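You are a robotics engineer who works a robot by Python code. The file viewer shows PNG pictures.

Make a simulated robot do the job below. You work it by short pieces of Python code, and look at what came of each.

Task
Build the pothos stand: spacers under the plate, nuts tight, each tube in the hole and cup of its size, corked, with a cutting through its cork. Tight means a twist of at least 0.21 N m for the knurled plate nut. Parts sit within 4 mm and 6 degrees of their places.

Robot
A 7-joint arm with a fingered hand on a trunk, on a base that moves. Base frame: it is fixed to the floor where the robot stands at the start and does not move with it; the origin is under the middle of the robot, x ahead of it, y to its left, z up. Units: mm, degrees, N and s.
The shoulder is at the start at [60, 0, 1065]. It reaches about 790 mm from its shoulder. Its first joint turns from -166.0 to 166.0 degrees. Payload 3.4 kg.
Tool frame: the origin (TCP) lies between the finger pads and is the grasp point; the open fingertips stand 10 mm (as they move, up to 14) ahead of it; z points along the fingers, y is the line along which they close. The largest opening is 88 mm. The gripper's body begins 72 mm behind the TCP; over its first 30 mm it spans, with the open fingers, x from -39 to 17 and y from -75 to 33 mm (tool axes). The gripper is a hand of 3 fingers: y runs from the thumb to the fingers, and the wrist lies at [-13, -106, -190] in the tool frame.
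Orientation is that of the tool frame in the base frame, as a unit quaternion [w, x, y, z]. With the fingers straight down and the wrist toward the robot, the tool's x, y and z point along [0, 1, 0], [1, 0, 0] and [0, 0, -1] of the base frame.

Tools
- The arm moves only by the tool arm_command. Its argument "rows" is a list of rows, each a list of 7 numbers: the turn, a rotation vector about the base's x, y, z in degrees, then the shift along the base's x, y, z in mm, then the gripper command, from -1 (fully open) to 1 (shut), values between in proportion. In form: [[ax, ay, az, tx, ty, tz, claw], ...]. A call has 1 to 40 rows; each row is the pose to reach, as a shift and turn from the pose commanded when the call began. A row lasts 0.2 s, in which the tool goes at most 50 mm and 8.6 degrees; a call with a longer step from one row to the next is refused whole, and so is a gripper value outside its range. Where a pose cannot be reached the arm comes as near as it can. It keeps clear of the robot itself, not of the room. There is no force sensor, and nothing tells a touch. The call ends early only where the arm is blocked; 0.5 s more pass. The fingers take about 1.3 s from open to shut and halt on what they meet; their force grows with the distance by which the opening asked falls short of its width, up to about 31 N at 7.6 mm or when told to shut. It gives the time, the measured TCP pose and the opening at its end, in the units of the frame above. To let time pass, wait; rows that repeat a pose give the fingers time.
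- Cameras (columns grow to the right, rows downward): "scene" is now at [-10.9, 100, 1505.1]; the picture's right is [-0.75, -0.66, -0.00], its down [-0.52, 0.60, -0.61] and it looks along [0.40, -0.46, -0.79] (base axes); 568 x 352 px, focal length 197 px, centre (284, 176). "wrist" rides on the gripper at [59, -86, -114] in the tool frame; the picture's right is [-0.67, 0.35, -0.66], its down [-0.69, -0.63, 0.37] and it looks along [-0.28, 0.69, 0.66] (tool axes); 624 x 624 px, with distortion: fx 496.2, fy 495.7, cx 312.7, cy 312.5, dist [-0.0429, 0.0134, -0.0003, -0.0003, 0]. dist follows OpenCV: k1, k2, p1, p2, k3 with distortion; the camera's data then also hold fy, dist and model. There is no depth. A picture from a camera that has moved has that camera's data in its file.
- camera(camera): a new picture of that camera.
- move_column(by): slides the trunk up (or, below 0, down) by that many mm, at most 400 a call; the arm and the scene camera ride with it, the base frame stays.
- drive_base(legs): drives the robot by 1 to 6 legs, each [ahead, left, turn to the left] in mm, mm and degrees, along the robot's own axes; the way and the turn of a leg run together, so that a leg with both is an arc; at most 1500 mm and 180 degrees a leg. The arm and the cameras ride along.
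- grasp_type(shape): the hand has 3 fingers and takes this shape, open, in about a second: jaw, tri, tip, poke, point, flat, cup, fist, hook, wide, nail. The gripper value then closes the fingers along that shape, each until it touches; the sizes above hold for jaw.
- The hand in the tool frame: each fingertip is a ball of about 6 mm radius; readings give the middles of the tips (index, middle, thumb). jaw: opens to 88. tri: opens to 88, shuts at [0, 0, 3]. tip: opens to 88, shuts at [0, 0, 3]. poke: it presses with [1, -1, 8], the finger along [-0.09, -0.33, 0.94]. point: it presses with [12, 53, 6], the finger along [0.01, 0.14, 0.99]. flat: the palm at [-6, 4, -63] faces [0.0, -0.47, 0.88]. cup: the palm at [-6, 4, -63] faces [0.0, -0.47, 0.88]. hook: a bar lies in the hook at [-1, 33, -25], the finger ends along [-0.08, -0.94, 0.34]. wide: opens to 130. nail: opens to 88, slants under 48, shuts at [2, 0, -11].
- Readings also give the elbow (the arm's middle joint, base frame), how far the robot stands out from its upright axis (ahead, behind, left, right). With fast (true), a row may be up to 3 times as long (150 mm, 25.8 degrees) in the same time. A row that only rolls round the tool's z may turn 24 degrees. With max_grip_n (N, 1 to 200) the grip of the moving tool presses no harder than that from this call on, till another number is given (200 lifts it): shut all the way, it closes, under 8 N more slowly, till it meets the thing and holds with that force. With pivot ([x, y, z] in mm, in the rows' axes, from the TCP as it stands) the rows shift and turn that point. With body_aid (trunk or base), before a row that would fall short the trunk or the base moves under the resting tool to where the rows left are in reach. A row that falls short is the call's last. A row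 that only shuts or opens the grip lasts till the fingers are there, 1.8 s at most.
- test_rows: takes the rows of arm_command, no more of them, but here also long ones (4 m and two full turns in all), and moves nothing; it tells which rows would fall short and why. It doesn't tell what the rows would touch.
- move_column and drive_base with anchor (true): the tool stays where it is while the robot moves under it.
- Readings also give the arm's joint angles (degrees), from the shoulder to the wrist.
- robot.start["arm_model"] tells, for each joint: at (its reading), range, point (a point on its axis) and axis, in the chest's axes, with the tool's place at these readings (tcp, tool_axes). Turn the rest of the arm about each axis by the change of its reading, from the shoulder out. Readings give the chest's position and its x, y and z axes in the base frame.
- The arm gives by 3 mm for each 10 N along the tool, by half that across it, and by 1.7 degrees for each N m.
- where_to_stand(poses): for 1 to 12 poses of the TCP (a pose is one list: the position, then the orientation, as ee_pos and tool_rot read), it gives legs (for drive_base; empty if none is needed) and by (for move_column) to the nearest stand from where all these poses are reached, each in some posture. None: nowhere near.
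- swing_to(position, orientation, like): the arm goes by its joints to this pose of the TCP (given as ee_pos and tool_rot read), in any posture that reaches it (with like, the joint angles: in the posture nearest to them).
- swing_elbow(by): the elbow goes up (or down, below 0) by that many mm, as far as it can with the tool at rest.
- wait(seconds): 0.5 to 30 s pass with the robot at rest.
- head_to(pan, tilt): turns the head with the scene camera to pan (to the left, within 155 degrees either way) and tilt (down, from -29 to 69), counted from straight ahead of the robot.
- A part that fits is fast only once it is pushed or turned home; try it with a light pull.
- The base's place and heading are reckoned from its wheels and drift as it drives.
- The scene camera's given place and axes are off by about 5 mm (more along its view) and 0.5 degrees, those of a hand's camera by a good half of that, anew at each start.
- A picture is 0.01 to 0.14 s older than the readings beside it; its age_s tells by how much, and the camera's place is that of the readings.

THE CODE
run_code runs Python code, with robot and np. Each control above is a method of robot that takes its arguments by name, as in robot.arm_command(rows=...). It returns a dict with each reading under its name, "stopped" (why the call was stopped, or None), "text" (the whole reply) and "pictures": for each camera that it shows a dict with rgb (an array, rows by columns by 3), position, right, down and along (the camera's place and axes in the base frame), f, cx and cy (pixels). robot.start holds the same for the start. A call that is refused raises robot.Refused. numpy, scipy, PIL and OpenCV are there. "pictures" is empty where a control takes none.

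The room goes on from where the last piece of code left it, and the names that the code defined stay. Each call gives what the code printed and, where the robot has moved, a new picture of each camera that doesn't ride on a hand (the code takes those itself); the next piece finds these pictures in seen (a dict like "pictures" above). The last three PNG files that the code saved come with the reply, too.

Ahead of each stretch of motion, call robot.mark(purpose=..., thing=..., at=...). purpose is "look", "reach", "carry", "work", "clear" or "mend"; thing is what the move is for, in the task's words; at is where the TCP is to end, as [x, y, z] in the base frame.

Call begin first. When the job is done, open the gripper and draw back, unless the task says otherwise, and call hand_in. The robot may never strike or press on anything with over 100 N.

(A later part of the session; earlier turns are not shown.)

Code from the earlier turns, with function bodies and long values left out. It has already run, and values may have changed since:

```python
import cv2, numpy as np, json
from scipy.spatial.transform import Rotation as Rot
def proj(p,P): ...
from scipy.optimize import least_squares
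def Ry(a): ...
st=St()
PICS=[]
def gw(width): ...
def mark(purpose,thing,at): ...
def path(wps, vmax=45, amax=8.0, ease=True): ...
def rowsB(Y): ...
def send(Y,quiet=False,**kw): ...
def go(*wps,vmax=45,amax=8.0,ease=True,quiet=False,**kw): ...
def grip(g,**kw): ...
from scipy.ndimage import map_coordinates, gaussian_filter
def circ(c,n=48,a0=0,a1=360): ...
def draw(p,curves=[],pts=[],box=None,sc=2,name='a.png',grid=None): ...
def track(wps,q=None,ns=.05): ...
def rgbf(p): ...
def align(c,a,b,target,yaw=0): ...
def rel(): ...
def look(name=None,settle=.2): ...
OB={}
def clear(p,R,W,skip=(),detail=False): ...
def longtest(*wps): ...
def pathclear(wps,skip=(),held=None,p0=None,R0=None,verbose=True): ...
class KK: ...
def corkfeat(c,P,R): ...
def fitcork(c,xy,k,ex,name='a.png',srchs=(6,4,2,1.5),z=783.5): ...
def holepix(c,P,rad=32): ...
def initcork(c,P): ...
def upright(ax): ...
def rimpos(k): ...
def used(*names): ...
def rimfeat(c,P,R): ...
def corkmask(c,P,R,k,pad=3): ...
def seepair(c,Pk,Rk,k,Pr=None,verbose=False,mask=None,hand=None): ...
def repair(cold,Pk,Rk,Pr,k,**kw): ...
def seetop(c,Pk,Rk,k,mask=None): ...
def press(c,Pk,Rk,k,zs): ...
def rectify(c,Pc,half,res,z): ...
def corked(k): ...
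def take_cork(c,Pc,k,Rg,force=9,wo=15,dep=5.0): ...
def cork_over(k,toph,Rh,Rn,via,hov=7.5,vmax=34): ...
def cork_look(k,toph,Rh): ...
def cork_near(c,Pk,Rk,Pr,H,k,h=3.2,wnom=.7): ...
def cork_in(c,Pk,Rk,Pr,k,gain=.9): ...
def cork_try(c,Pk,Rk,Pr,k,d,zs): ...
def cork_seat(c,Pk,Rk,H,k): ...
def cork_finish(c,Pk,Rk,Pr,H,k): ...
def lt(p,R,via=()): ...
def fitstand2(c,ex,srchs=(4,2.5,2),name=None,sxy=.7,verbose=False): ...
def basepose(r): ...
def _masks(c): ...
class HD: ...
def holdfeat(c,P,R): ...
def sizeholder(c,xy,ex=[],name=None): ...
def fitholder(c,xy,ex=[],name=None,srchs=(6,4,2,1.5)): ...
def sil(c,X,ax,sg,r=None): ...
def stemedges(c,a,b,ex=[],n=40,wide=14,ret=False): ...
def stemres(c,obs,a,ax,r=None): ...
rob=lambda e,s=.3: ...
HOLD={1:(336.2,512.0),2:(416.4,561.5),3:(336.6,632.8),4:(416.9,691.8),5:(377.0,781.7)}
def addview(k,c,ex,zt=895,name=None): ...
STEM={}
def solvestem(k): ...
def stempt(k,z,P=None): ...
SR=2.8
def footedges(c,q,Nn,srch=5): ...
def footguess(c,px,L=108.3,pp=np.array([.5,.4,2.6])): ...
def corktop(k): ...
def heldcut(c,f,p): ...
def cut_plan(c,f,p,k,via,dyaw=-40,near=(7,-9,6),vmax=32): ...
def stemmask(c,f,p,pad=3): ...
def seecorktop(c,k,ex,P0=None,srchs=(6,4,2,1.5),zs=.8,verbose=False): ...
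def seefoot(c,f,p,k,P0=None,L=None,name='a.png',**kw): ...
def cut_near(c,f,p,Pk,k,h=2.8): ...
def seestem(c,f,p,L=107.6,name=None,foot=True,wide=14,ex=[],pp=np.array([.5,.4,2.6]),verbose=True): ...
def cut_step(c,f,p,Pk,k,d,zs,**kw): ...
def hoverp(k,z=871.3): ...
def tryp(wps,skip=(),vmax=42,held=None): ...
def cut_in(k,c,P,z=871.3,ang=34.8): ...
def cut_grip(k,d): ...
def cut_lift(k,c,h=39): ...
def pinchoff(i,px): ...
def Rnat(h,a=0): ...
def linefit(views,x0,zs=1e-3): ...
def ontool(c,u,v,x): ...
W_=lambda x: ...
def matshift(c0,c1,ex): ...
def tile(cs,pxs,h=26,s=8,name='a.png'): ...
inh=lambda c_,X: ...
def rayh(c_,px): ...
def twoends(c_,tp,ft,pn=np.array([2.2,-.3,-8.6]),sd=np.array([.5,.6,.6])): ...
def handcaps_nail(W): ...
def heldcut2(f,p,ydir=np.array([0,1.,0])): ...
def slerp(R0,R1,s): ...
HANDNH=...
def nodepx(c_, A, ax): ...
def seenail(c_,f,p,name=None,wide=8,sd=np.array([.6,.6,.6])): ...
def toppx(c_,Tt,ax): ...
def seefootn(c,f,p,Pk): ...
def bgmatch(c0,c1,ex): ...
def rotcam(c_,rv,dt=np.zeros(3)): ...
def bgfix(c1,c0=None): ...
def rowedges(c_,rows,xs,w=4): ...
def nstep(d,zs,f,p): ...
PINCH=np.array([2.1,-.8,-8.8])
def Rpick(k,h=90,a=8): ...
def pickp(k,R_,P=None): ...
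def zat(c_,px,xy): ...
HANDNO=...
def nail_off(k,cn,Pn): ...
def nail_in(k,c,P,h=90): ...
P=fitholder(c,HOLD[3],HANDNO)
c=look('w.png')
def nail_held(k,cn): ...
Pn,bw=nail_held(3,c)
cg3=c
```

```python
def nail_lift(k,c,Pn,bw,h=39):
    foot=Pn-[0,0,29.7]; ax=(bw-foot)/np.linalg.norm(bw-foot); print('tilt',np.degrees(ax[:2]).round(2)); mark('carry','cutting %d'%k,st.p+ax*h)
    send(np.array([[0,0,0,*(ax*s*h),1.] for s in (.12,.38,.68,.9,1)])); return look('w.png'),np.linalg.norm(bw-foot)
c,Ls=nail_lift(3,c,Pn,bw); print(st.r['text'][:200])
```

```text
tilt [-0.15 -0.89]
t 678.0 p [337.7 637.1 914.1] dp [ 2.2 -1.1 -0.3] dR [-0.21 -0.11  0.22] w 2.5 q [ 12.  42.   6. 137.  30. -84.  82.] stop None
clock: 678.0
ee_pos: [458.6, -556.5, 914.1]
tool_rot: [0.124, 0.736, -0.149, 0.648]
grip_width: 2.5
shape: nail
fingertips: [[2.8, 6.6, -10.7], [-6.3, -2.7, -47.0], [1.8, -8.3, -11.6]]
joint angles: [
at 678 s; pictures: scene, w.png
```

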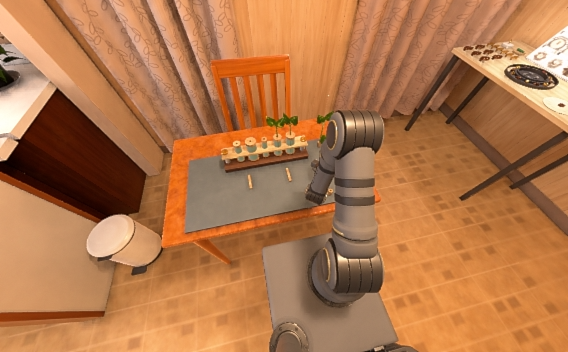

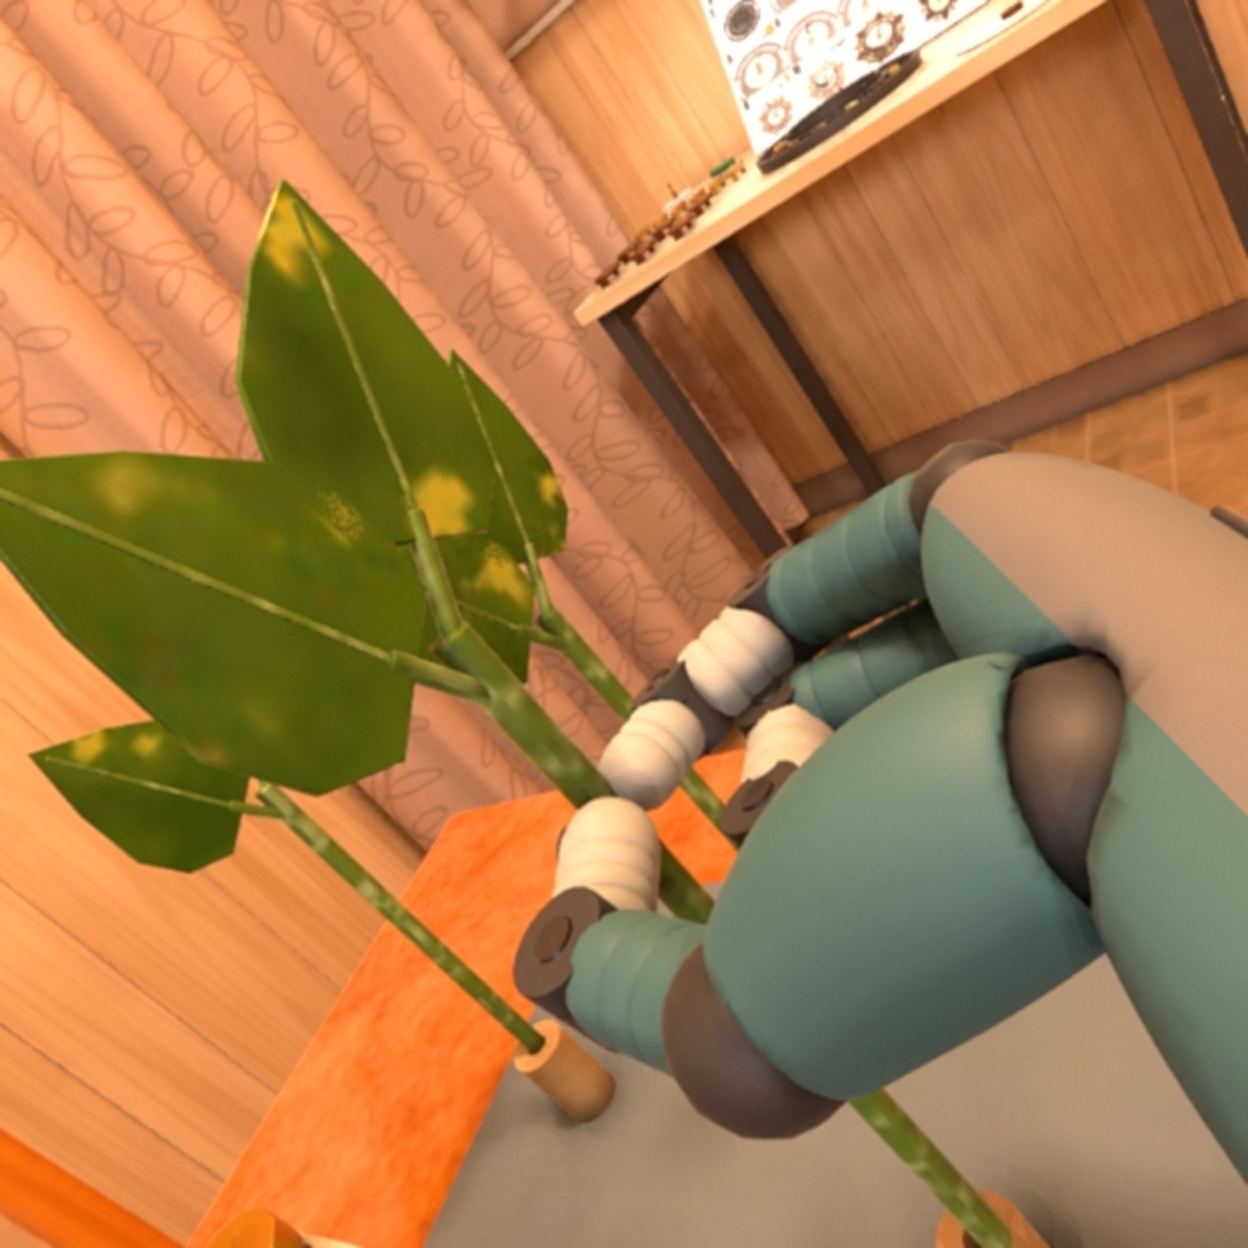

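```python
from scipy.ndimage import gaussian_filter1d as gf1
def profl(c_,A,ax,ss):
    o=c_['position']; X=A+ss[:,None]*ax; w=X-o; w=w-np.outer(w@ax,ax); w/=np.linalg.norm(w,axis=1)[:,None]; e=np.cross(ax,w); I=rgbf(PICS[c_['i']]); v=0
    for k in (-1.2,-.6,0,.6,1.2):
        q=proj(c_,X+k*e-np.sqrt(2.8**2-k*k)*w); v=v+map_coordinates(I[...,0]+I[...,2],[q[:,1],q[:,0]],order=1,mode='nearest')
    v=np.log(v); return gf1(v,3)-gf1(v,30)
def setref(c_,f,p,spans):
    A=c_['t']+c_['Rt']@f; ax=c_['Rt']@(p-f)/np.linalg.norm(p-f); return [(np.arange(a,b,.1),profl(c_,A,ax,np.arange(a,b,.1))) for a,b in spans]
def seen2(c_,f,p,ref,name=None,wide=8,rng=3.,PNh=None):
    W=lambda x:c_['t']+c_['Rt']@x; A=W(f); L=np.linalg.norm(p-f); ax=c_['Rt']@(p-f)/L; PNh=p.copy() if PNh is None else PNh; Qs=[]
    for it in range(4):
        obs=stemedges(c_,A+ax*2,A+ax*134,HANDNH,n=140,wide=wide if it==0 else 1); Qs=[]; info=[]
        if it>0:
            for ss,v0 in ref:
                ds=np.arange(-rng,rng+.01,.1); cc=np.array([np.corrcoef(v0[8:-8],profl(c_,A,ax,ss+d_)[8:-8])[0,1] for d_ in ds]); j=cc.argmax(); info.append((round(ds[j],1),round(cc[j],2)))
                if cc[j]>.6: Qs.append((ss.mean(),proj(c_,A+ax*(ss.mean()+ds[j]))[0]))
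        tt=proj(c_,A)[0]-proj(c_,A+ax*L)[0]; tt/=np.linalg.norm(tt); fin=inh(c_,A)
        def un(x):
            a=x[:3]; d=np.r_[1,x[3:5]]; d/=np.linalg.norm(d); return W(a),c_['Rt']@d,a,d
        def res(x):
            A_,ax_,a,d=un(x)
            return np.r_[rob(stemres(c_,obs,A_,ax_,x[5]))*.3,[(proj(c_,A_+ax_*s_)[0]-q)@tt/.4 for s_,q in Qs],(a+d*L-PNh)/.5,(a-fin)/[8,1.5,8],(x[5]-2.8)/.15]
        d0=c_['Rt'].T@ax; so=least_squares(res,np.r_[inh(c_,A),d0[1:]/d0[0],2.8],method='lm'); A,ax,a,d=un(so.x)
    print('pic',c_['i'],'foot',a.round(2),'pinch',(a+d*L).round(2),'r',so.x[5].round(2),'px',proj(c_,A)[0].round(1),'tilt',np.degrees(ax[:2]).round(2),'match',info,[len(o[1]) for o in obs])
    if name: draw(c_,[circ([*A,2.8],14)],[o[2] for o in obs],box=(400,524,560,624),sc=8,name=name)
    return a,a+d*L
f0=inh(cg3,Pn-[0,0,29.7]+[-.0,0,0]); p0_=inh(cg3,bw); print(f0,p0_)
f0,p0_=seen2(cg3,f0,p0_,[]); ref0=setref(cg3,f0,p0_,[(123,145)])
f,p=seen2(c,f0,p0_,ref0,'a.png')
```

```text
[-111.66120587    0.63961811    7.56711542] [ 2.1130696  -0.91606959 -8.70275823]
pic 258 foot [-111.6     0.32    7.99] pinch [ 2.11 -0.92 -8.71] r 2.83 px [481.4 607.5] tilt [ 0.01 -1.11] match [] [25, 33]
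pic 259 foot [-112.17   -3.13    1.1 ] pinch [ 2.34 -0.88 -8.6 ] r 2.81 px [497.9 618.5] tilt [1.77 2.4 ] match [(np.float64(0.0), np.float64(0.99))] [56, 59]
at 678 s; pictures: a.png
```

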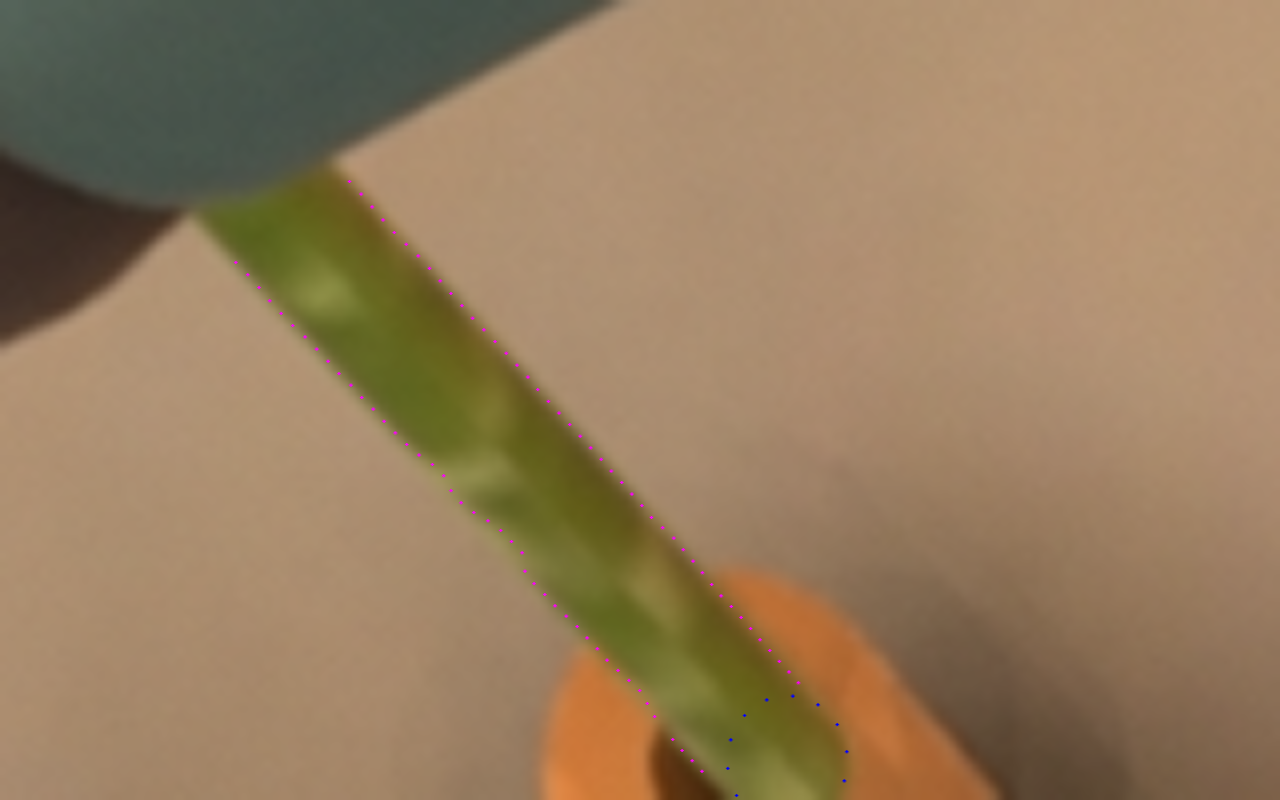

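```python
ref=setref(c,f,p,[(2.5,31),(123,145)]); del OB['cut3']; cur=3
def nail_plan(f,p,k,h,via,near=(-3,-8,8),vmax=32):
    ax=(p-f)/np.linalg.norm(p-f); R0_=Rnat(h,0); Rn=upright(R0_@ax)@R0_; t=corktop(k)-Rn@f; hc=heldcut2(f,p)
    wps=[(w_[0],slerp(st.R,Rn,w_[1])) for w_ in via]+[(t+[near[0]-2,near[1]-16,near[2]+8],Rn),(t+near,Rn)]
    d=pathclear(wps,held=hc,skip=('k%d'%k,'t%d'%k,'hold%d'%cur)); L=np.linalg.norm(p-f)
    print('down',end=' '); pathclear([(t+[0,0,-(L-24)],Rn)],p0=t,R0=Rn,held=hc,skip=('k%d'%k,'t%d'%k,'plate','base'))
    Y=path(wps,vmax=vmax); tx=robot.test_rows(rows=rowsB(Y))['text']; print(len(Y),tx[:120],'|',longtest((t,Rn),(t+[0,0,-(L-24)],Rn))[:80]); T_=track(wps); print(T_[-1].round(0),T_[:,3].max())
    return Y,t,Rn,d>10 and tx.startswith('every')
Y,t,Rn,ok=nail_plan(f,p,1,62,[((295,645,962),.2),((195,668,1012),.65),((120,715,1028),.95)]); print(t,ok)
```

```text
hand (31.0, 'pl3', 'itip', [110.0, 762.0, 1016.0]) | held (22.1, 'pl3', [110.0, 762.0, 1016.0])
down hand (5.2, 'k5', 'tbase', [113.0, 770.0, 917.0]) | held (8.4, 'pl3', [113.0, 770.0, 917.0])
12 every row is in reach
fingertips at the last pose, as now bent (base frame): [[650.0, -390.0, 1019.0], [633.0, -356.0, 1 | every row is in reach
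[ -26.   61.   13.   64.   87. -100.   31.    0.] 137.36444607284528
[ 112.5556731   770.25567127 1007.60705229] True
at 678 s; pictures: scene
```

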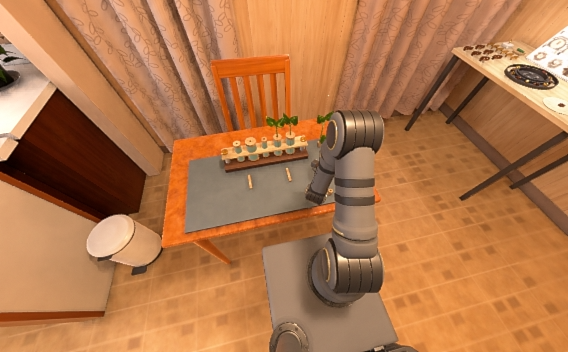

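```python
mark('carry','cutting 3 to the cork of the middle tube',t+[-3,-8,8]); send(Y); print(st.r['text'][:200]); c=look('w.png')
```

```text
t 680.8 p [ 109.6  761.3 1014.7] dp [-0.  -0.9 -0.9] dR [-0.1  -0.16  0.04] w 2.3 q [ -23.   63.   20.   63.   82. -103.   30.] stop None
clock: 680.8
ee_pos: [660.9, -393.5, 1014.7]
tool_rot: [0.296, 0.669, -0.307, 0.608]
grip_width: 2.3
shape: nail
fingertips: [[2.8, 6.6, -10.7], [-6.3, -2.7, -47.0], [3.0, -6.8, -12.4]]
joint angles:
at 681 s; pictures: scene, w.png
```

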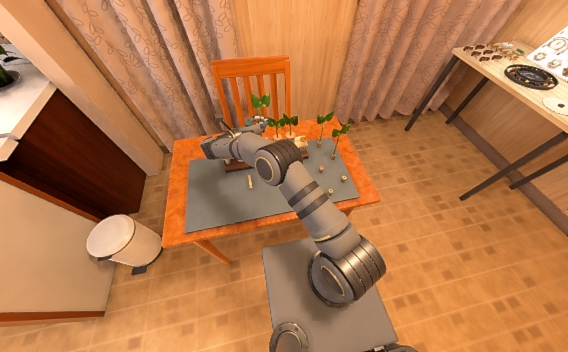

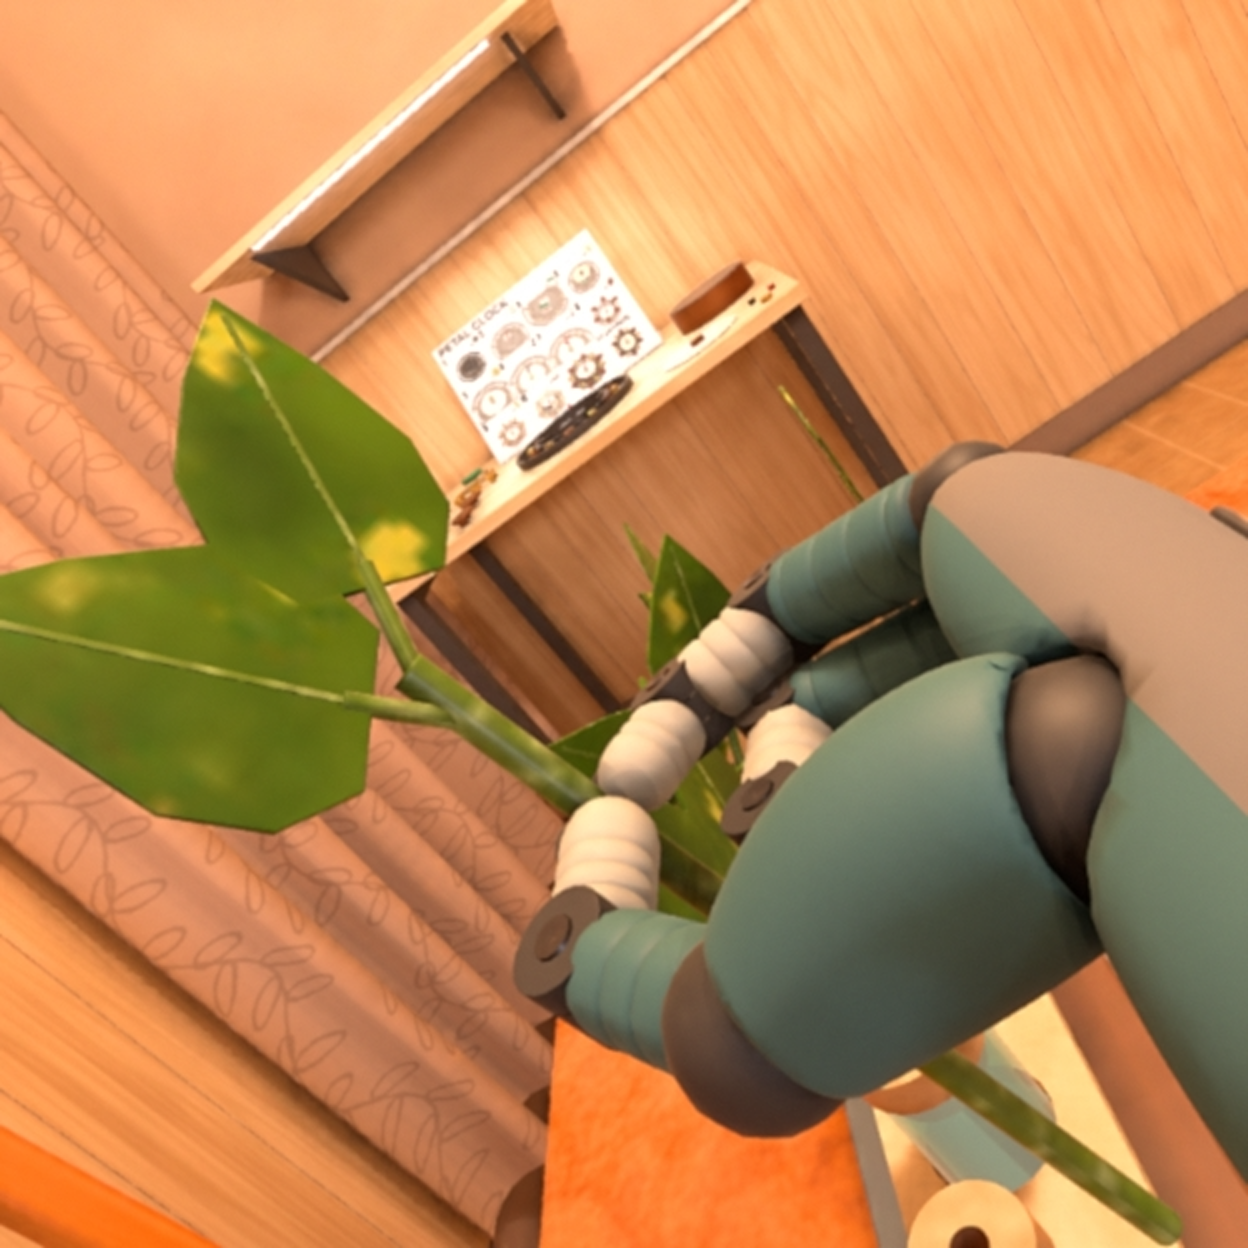

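```python
f=footguess(c,(583,612),Ls,p); print(f); f,p=seen2(c,f,p,ref,wide=8)
draw(c,[circ([*(c['t']+c['Rt']@f),2.8],14)],box=(440,520,624,624),sc=7,name='a.png')
print('angle about y',np.degrees(np.arcsin((f-p)[2]/Ls)))
Pk,Rk=seecorktop(c,1,HANDNH+[stemmask(c,f,p)],verbose=True); print(Pk-corktop(1),c['t']+c['Rt']@f-Pk); cA=c
```

```text
[-110.56771694   -0.74948574  -30.15573202]
pic 260 foot [-110.76   -1.02  -29.88] pinch [ 2.17 -1.33 -8.44] r 2.83 px [582.4 613.1] tilt [ 6.08 14.19] match [(np.float64(0.0), np.float64(0.84)), (np.float64(0.0), np.float64(0.97))] [67, 66]
angle about y -10.750851762527873
P [109.57 762.72 896.01] yaw 0.0 tilt [ 0. -0.] sd [0.5 0.2 0.7 0.3 0.4 0.6] [(0, 22, 0.06), (1, 7, 0.03), (3, 3, 0.35)]
[ 1.7670097  -0.58281089  0.30843138] [-17.49197855 -35.65748183  10.81836195]
at 681 s; pictures: a.png
```

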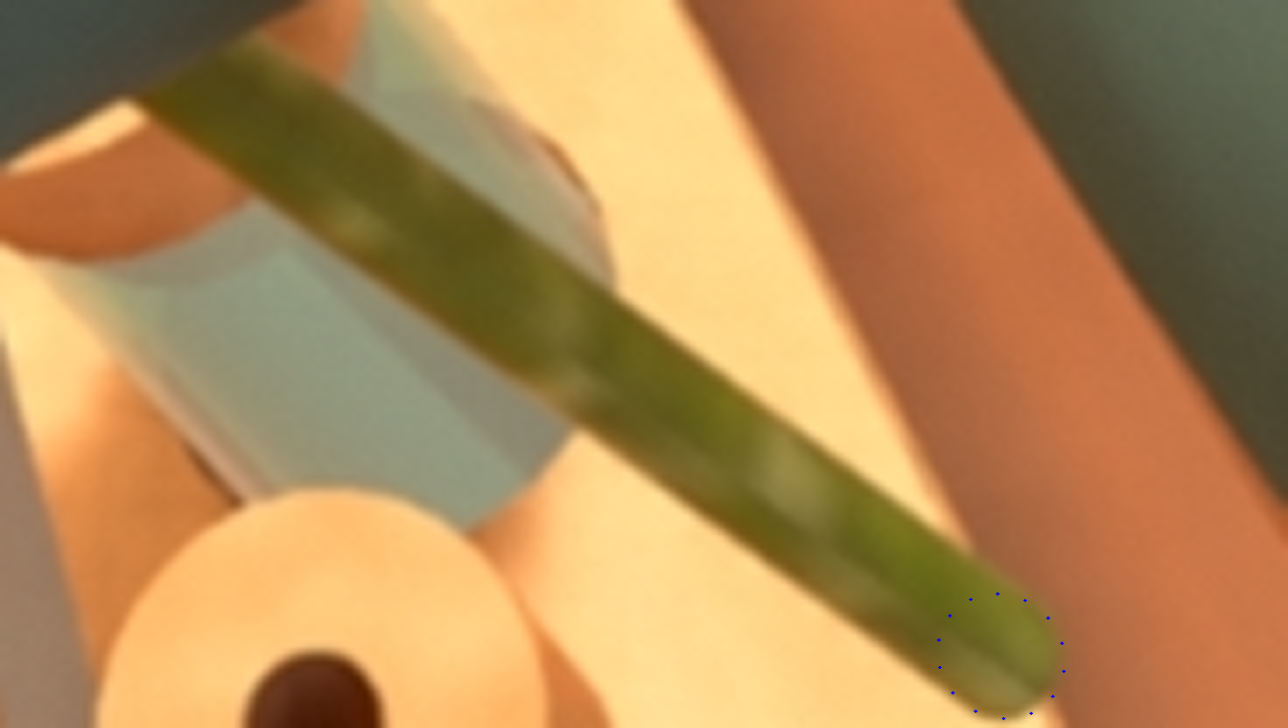

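```python
def nail_align(c,f,p,Pk,off,extra=0,yaw=0):
    ff=p+Ry(extra).T@(f-p) if extra else f
    a_=c['t']+c['Rt']@ff; b_=c['t']+c['Rt']@p
    tp,tR=align(c,a_,b_,Pk+off,yaw); d=tp-st.p; rv=np.degrees(Rot.from_matrix(tR@st.R.T).as_rotvec()); print('d',d.round(1),'rv',rv.round(1),'ff',ff.round(1))
    big=np.linalg.norm(rv)>7
    W_=((.15,0,1),(.45,0,2),(.75,.3,2),(.93,.7,1),(1,1,0)) if big else ((.5,0,0),(.9,.4,0),(1,1,0))
    Y=np.array([[*(rv*w),d[0]*w,d[1]*w,d[2]*(wz if d[2]<0 else w)+up,1.] for w,wz,up in W_]); tx=robot.test_rows(rows=rowsB(Y))['text']; print(tx[:30],clear(tp,tR,2,(),True),longtest((tp,tR),(tp+[0,0,-85],tR))[:150])
    return Y,tp
def nail_see(k,f,p,Pk,wide=14):
    cn=look('w.png'); f,p=seen2(cn,f,p,ref,wide=wide,rng=4.); print('angle about y',np.degrees(np.arcsin((f-p)[2]/np.linalg.norm(f-p))).round(2))
    Pk,Rk=seecorktop(cn,k,HANDNH+[stemmask(cn,f,p)],Pk,verbose=True,zs=.4); a=cn['t']+cn['Rt']@f; e=a-Pk
    print('foot-hole',e.round(2),'hand dev',(cn['t']-st.p).round(2)); KK.ids=(0,1); X,_,i_=corkfeat(cn,Pk,Rk)
    draw(cn,[Pk+X[i_>=0]@Rk.T,circ([*a,SR],16)],box=(464,524,624,624),sc=8,name='a.png'); return cn,f,p,Pk,e
Y,tp=nail_align(c,f,p,Pk,np.array([0,0,5.]),extra=2.5)
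Y2,_=nail_align(c,f,p,Pk,np.array([0,0,5.]),extra=-2.5)
```

```text
d [5.5 7.6 1.1] rv [16.6 -7.3  0. ] ff [-109.7   -1.   -34.8]
every row is in reach
fingerti (17.6, 'pl3', 'mprox') every row is in reach
d [5.5 7.6 0.3] rv [12.2 -5.   0. ] ff [-111.6   -1.   -24.9]
every row is in reach
fingerti (19.1, 'pl3', 'mprox') every row is in reach
at 681 s; pictures: scene
```

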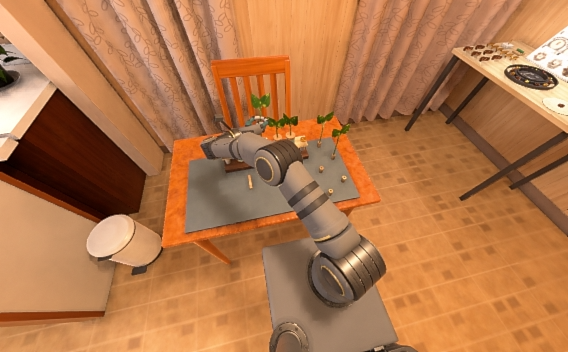

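```python
mark('carry','cutting 3 into the cork of the middle tube',tp); send(Y); PA=Pk.copy()
ff=p+Ry(2.5).T@(f-p); c,f,p,Pk,e=nail_see(1,ff,p,Pk,wide=20)
```

```text
t 682.6 p [ 115.5  769.1 1015.8] dp [ 0.5 -0.8 -0.9] dR [ 0.02 -0.25  0.43] w 2.3 q [ -26.   72.   13.   55.   74. -106.   42.] stop None
pic 261 foot [-110.27   -0.94  -31.44] pinch [ 2.32 -1.43 -8.34] r 2.81 px [586.6 612.3] tilt [-1.   -1.51] match [(np.float64(0.0), np.float64(0.81)), (np.float64(0.0), np.float64(0.97))] [66, 67]
angle about y -11.6
P [109.15 761.69 896.14] yaw 0.0 tilt [ 0.1 -0. ] sd [0.3 0.2 0.4 0.4 0.4 0.6] [(0, 7, 0.11), (1, 6, 0.13)]
foot-hole [2.78 3.85 5.75] hand dev [ 0.19 -0.39 -0.26]
at 683 s; pictures: scene, w.png, a.png
```

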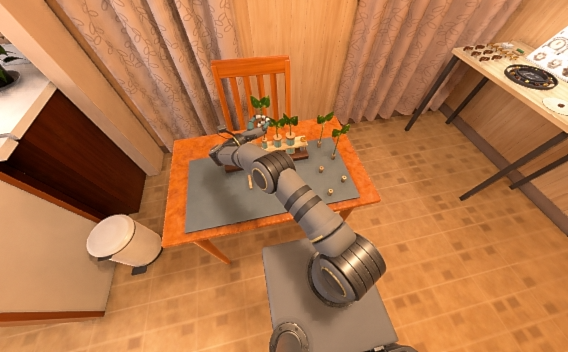

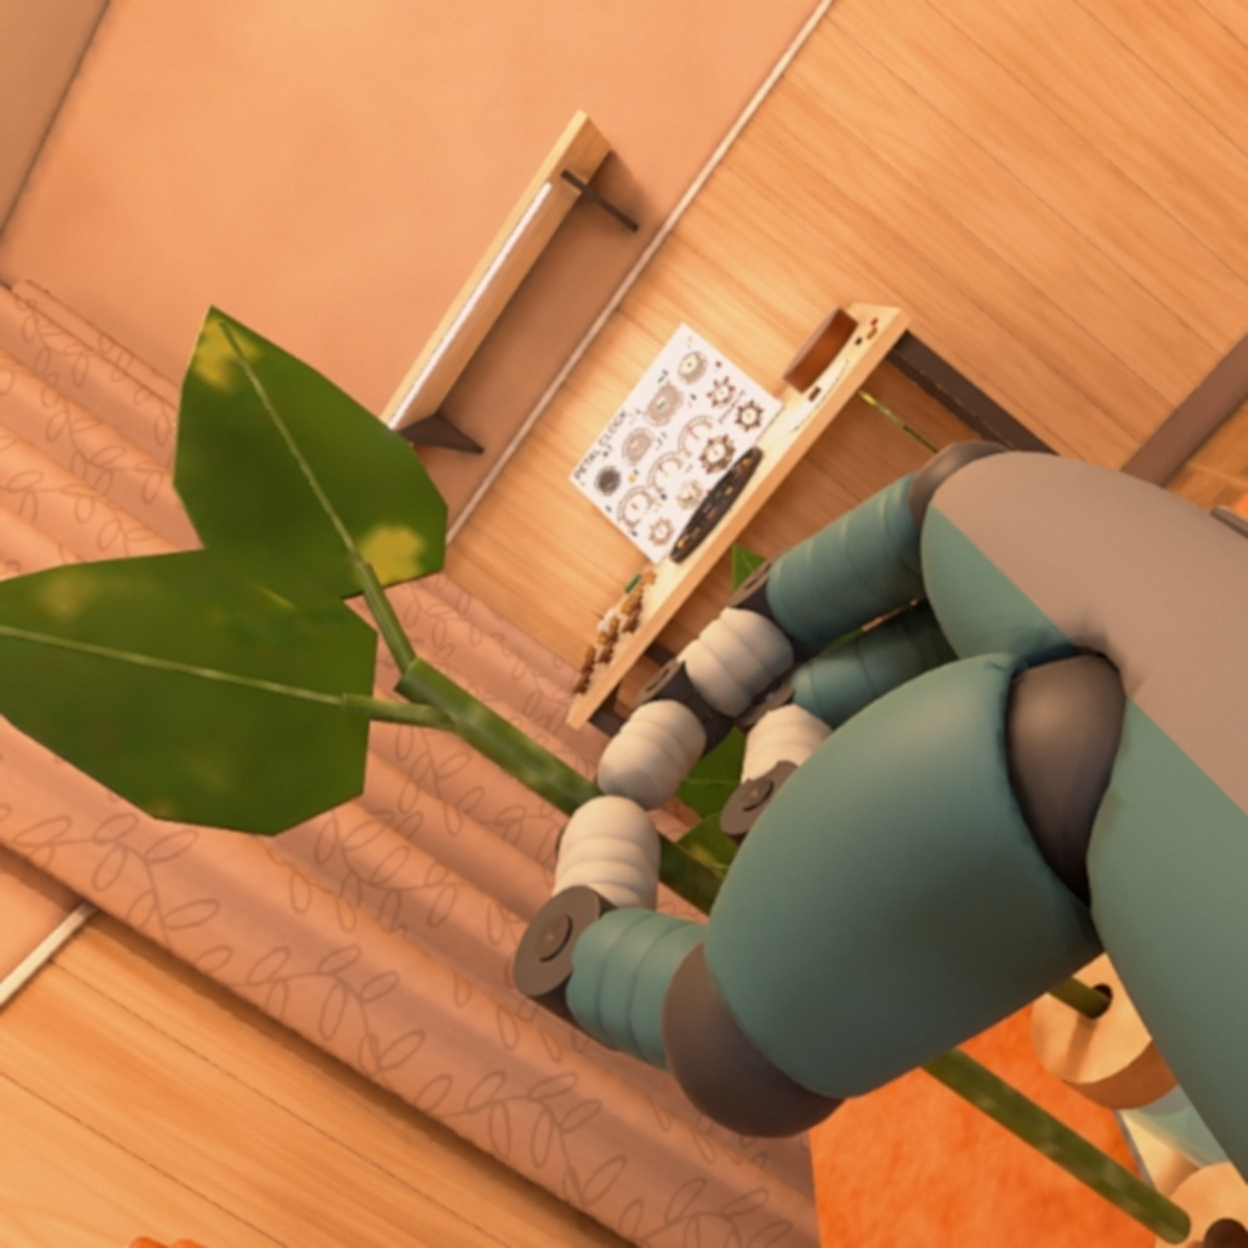

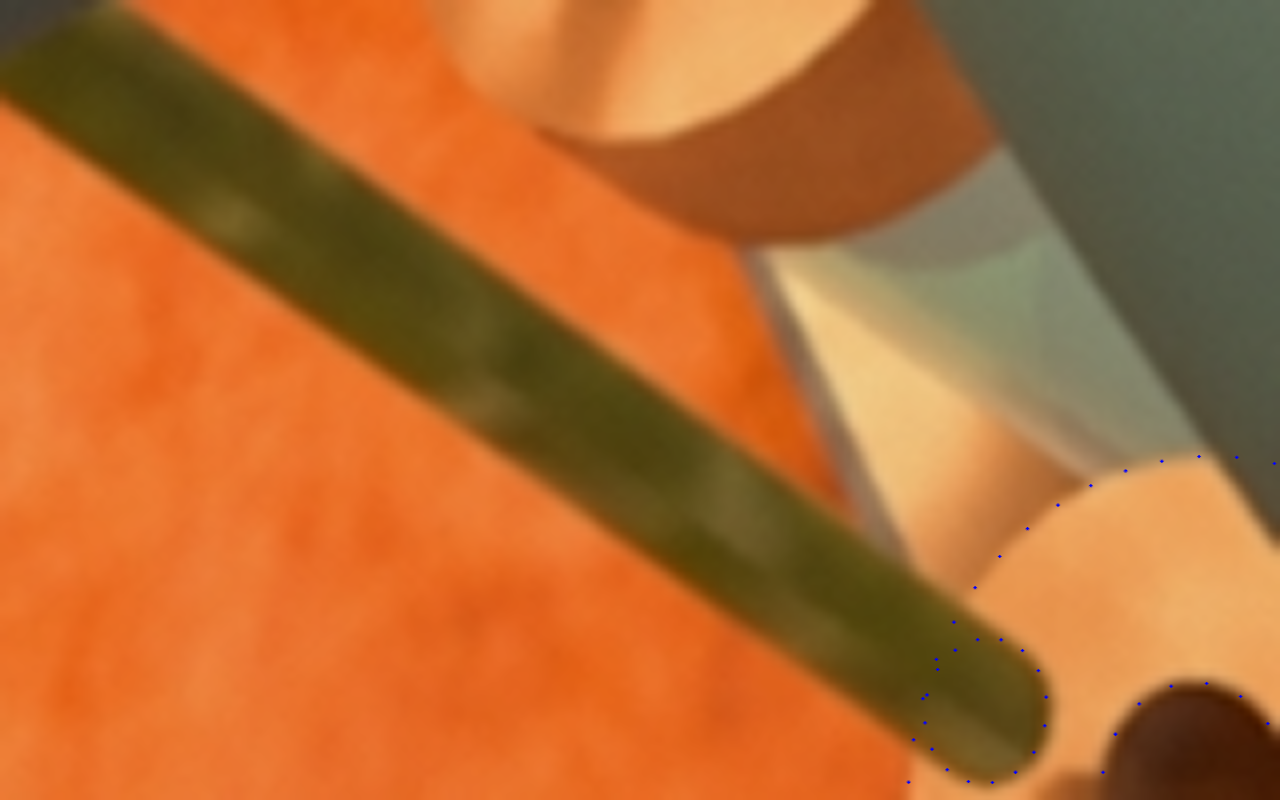

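```python
Y,tp=nail_align(c,f,p,Pk,np.array([0,0,2.4]),extra=.1); send(Y); c,f,p,Pk,e=nail_see(1,f,p,Pk,wide=6)
```

```text
d [-0.8 -0.8 -3.6] rv [-1.4  1.  -0. ] ff [-110.2   -0.9  -31.6]
every row is in reach
fingerti (17.6, 'pl3', 'mprox') every row is in reach
t 683.6 p [ 115.8  769.2 1013. ] dp [ 1.5  0.2 -0.1] dR [-0.12  0.11  0.33] w 2.3 q [ -25.   71.   14.   56.   75. -106.   42.] stop None
pic 262 foot [-110.25   -0.91  -31.6 ] pinch [ 2.32 -1.45 -8.36] r 2.81 px [587.1 612.1] tilt [0.19 0.08] match [(np.float64(0.0), np.float64(0.85)), (np.float64(0.0), np.float64(0.98))] [66, 67]
angle about y -11.67
P [110.12 762.97 896.23] yaw 0.0 tilt [ 0.  -0.1] sd [0.4 0.2 0.4 0.4 0.4 0.6] [(0, 14, 0.08), (1, 3, 0.05), (3, 1, 0.23)]
foot-hole [-0.07 -0.6   2.34] hand dev [ 1.48  0.45 -0.25]
at 684 s; pictures: scene, w.png, a.png
```

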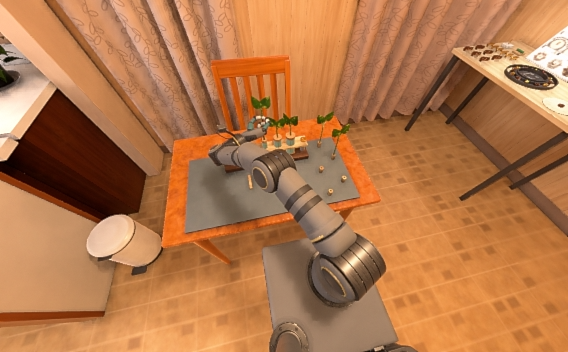

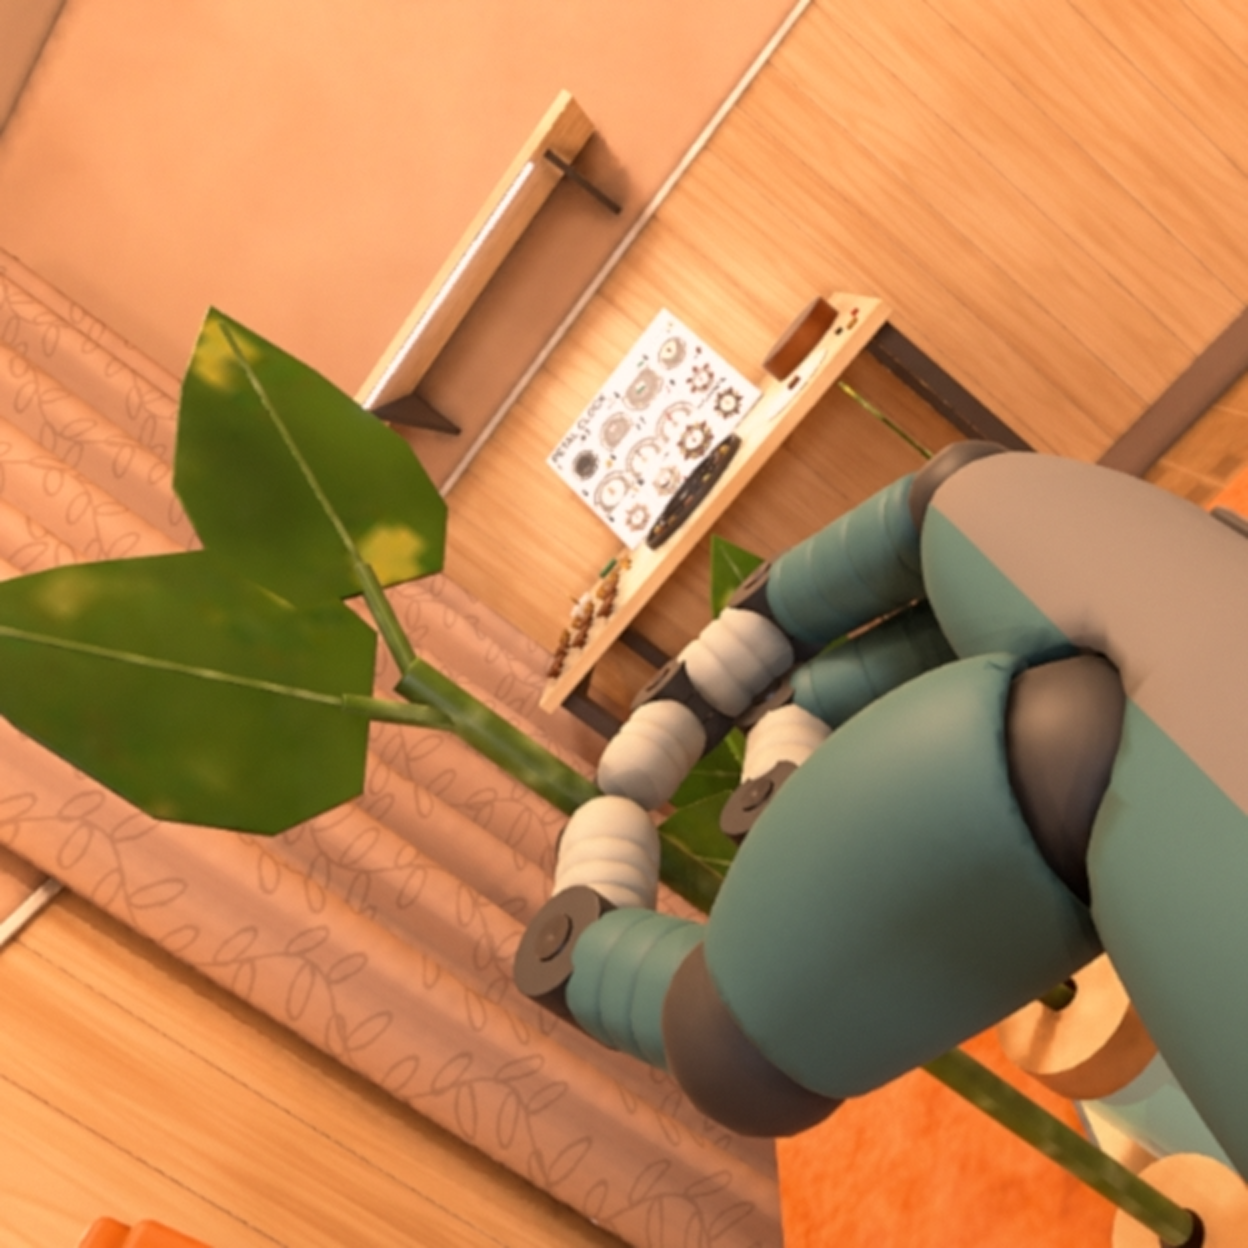

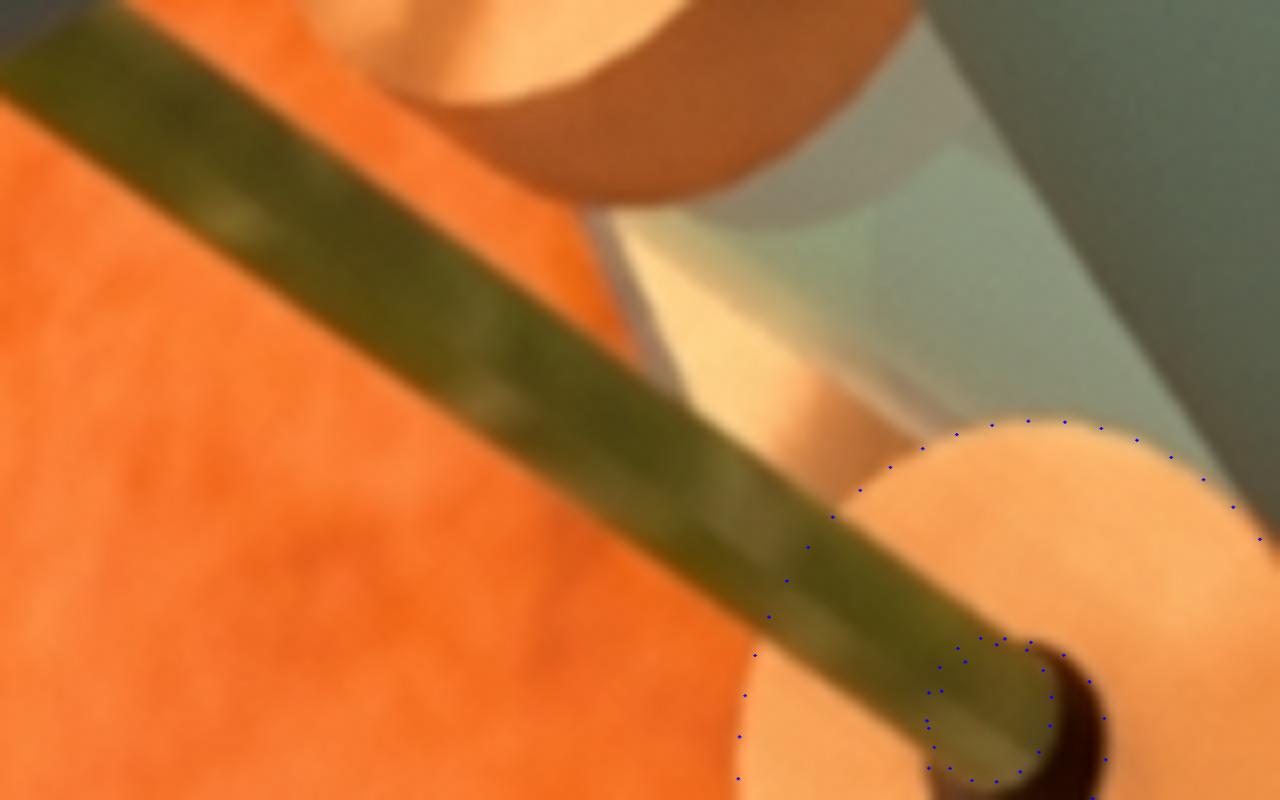

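```python
send(np.array([[0,0,0,.1,.45,z,1.] for z in (-1.1,-3.2,-6.3)])); c,f,p,Pk,e=nail_see(1,f,p,Pk,wide=5)
```

```text
t 684.6 p [ 114.1  769.8 1006.9] dp [-0.2  0.3  0.1] dR [-0.14  0.1   0.55] w 2.3 q [ -25.   72.   14.   55.   75. -106.   42.] stop None
pic 263 foot [-110.37   -0.39  -30.96] pinch [ 2.32 -1.46 -8.36] r 2.83 px [585.2 610.6] tilt [-0.23 -0.1 ] match [(np.float64(-3.3), np.float64(0.59)), (np.float64(0.0), np.float64(0.97))] [61, 63]
angle about y -11.34
P [108.65 762.75 896.29] yaw -0.0 tilt [0.  0.1] sd [0.3 0.1 0.4 0.3 0.3 0.6] [(0, 24, 0.09), (1, 3, 0.29), (3, 2, 0.16)]
foot-hole [ 0.96  0.4  -4.26] hand dev [ 0.12  0.41 -0.49]
at 685 s; pictures: scene, w.png, a.png
```

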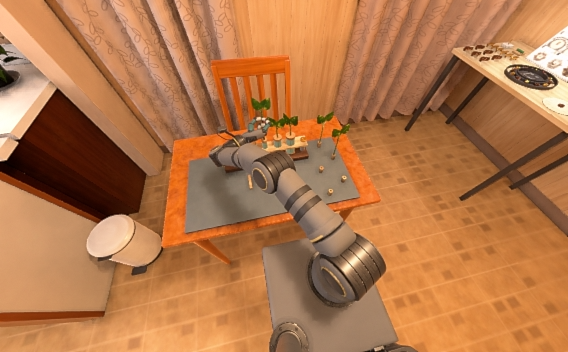

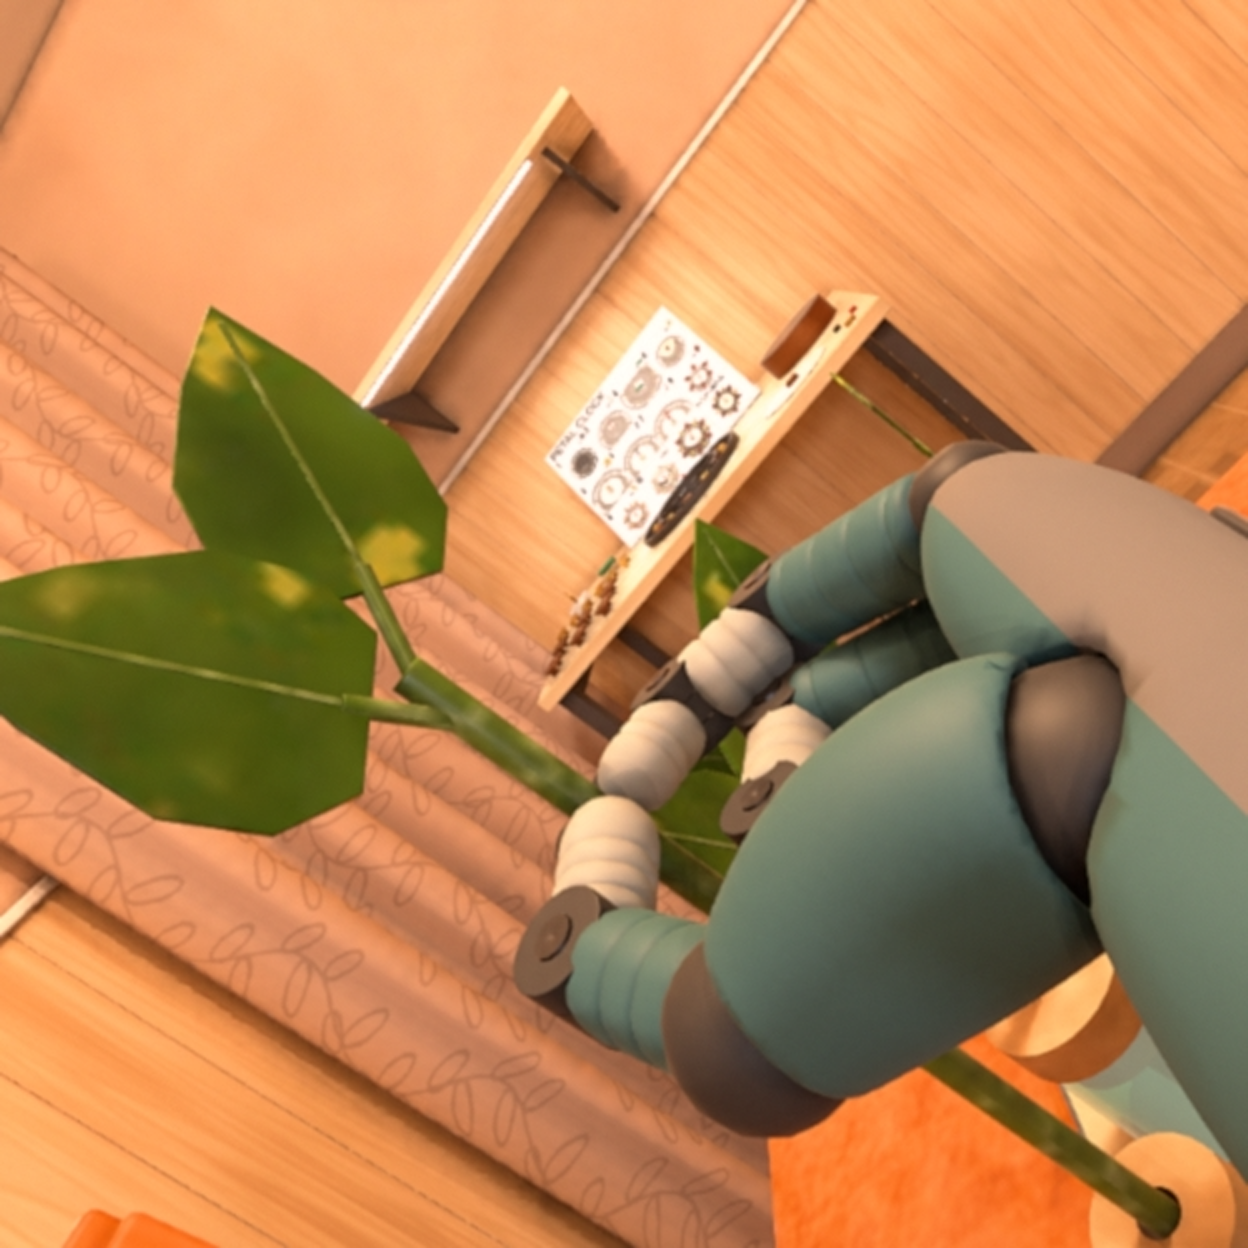

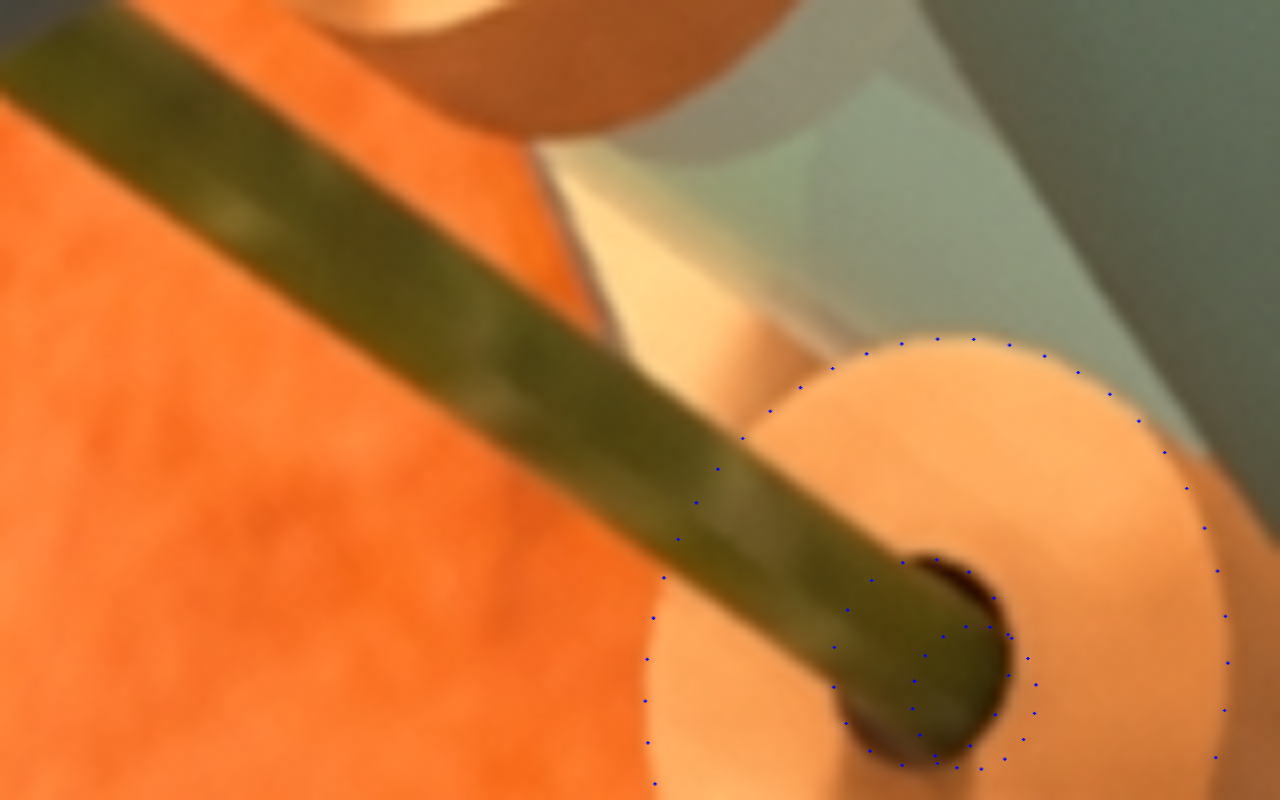

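```python
def nail_down(k,c,f,p,Pk,e,margin=5.):
    b_=c['t']+c['Rt']@p; dxy=np.clip((Pk-b_)[:2],-1.2,1.2); dep=-e[2]; D=None
    for D_ in np.arange(97,60,-1.):
        tt=c['t']+[*dxy,-(D_-dep)]; cl=min(clear(tt,st.R,2),clear(tt,st.R,17,[n for n in OB if n.startswith('pl') and n!='plate']))
        if cl>=margin: D=D_; break
    print('depth',D,'dxy',dxy.round(2),clear(tt,st.R,2,(),True),clear(tt,st.R,17,(),True)); dz=-(D-dep)
    rows=np.array([[0,0,0,*(dxy*w),dz*s,1.] for w,s in ((.2,.05),(.4,.18),(.6,.36),(.8,.55),(1,.73),(1,.88),(1,1))])
    pathclear([(st.p+rows[-1,3:6],st.R)],held=heldcut2(f,p),skip=('k%d'%k,'t%d'%k,'plate','base'))
    tx=robot.test_rows(rows=rowsB(rows))['text']; print(tx[:30]); return rows,tx.startswith('every')
f,p=np.array([-110.25,-.91,-31.6]),np.array([2.32,-1.45,-8.36])
rows,ok=nail_down(1,c,f,p,Pk,e)
if ok:
    mark('carry','cutting 3 through the cork of the middle tube',st.p+rows[-1,3:6]); send(rows); c=look('w.png')
```

```text
depth 79.0 dxy [-0.5  -0.18] (5.6, 't5', 'body') (5.5, 'k5', 'tbase')
hand (5.0, 'k5', 'body', [114.0, 769.0, 949.0]) | held (9.3, 'pl3', [114.0, 769.0, 932.0])
every row is in reach
fingerti
t 686.6 p [114.  770.4 932.7] dp [0.1 1.1 0.6] dR [0.04 0.02 0.4 ] w 2.4 q [ -27.   87.   13.   42.   74. -105.   44.] stop None
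at 687 s; pictures: scene, w.png
```

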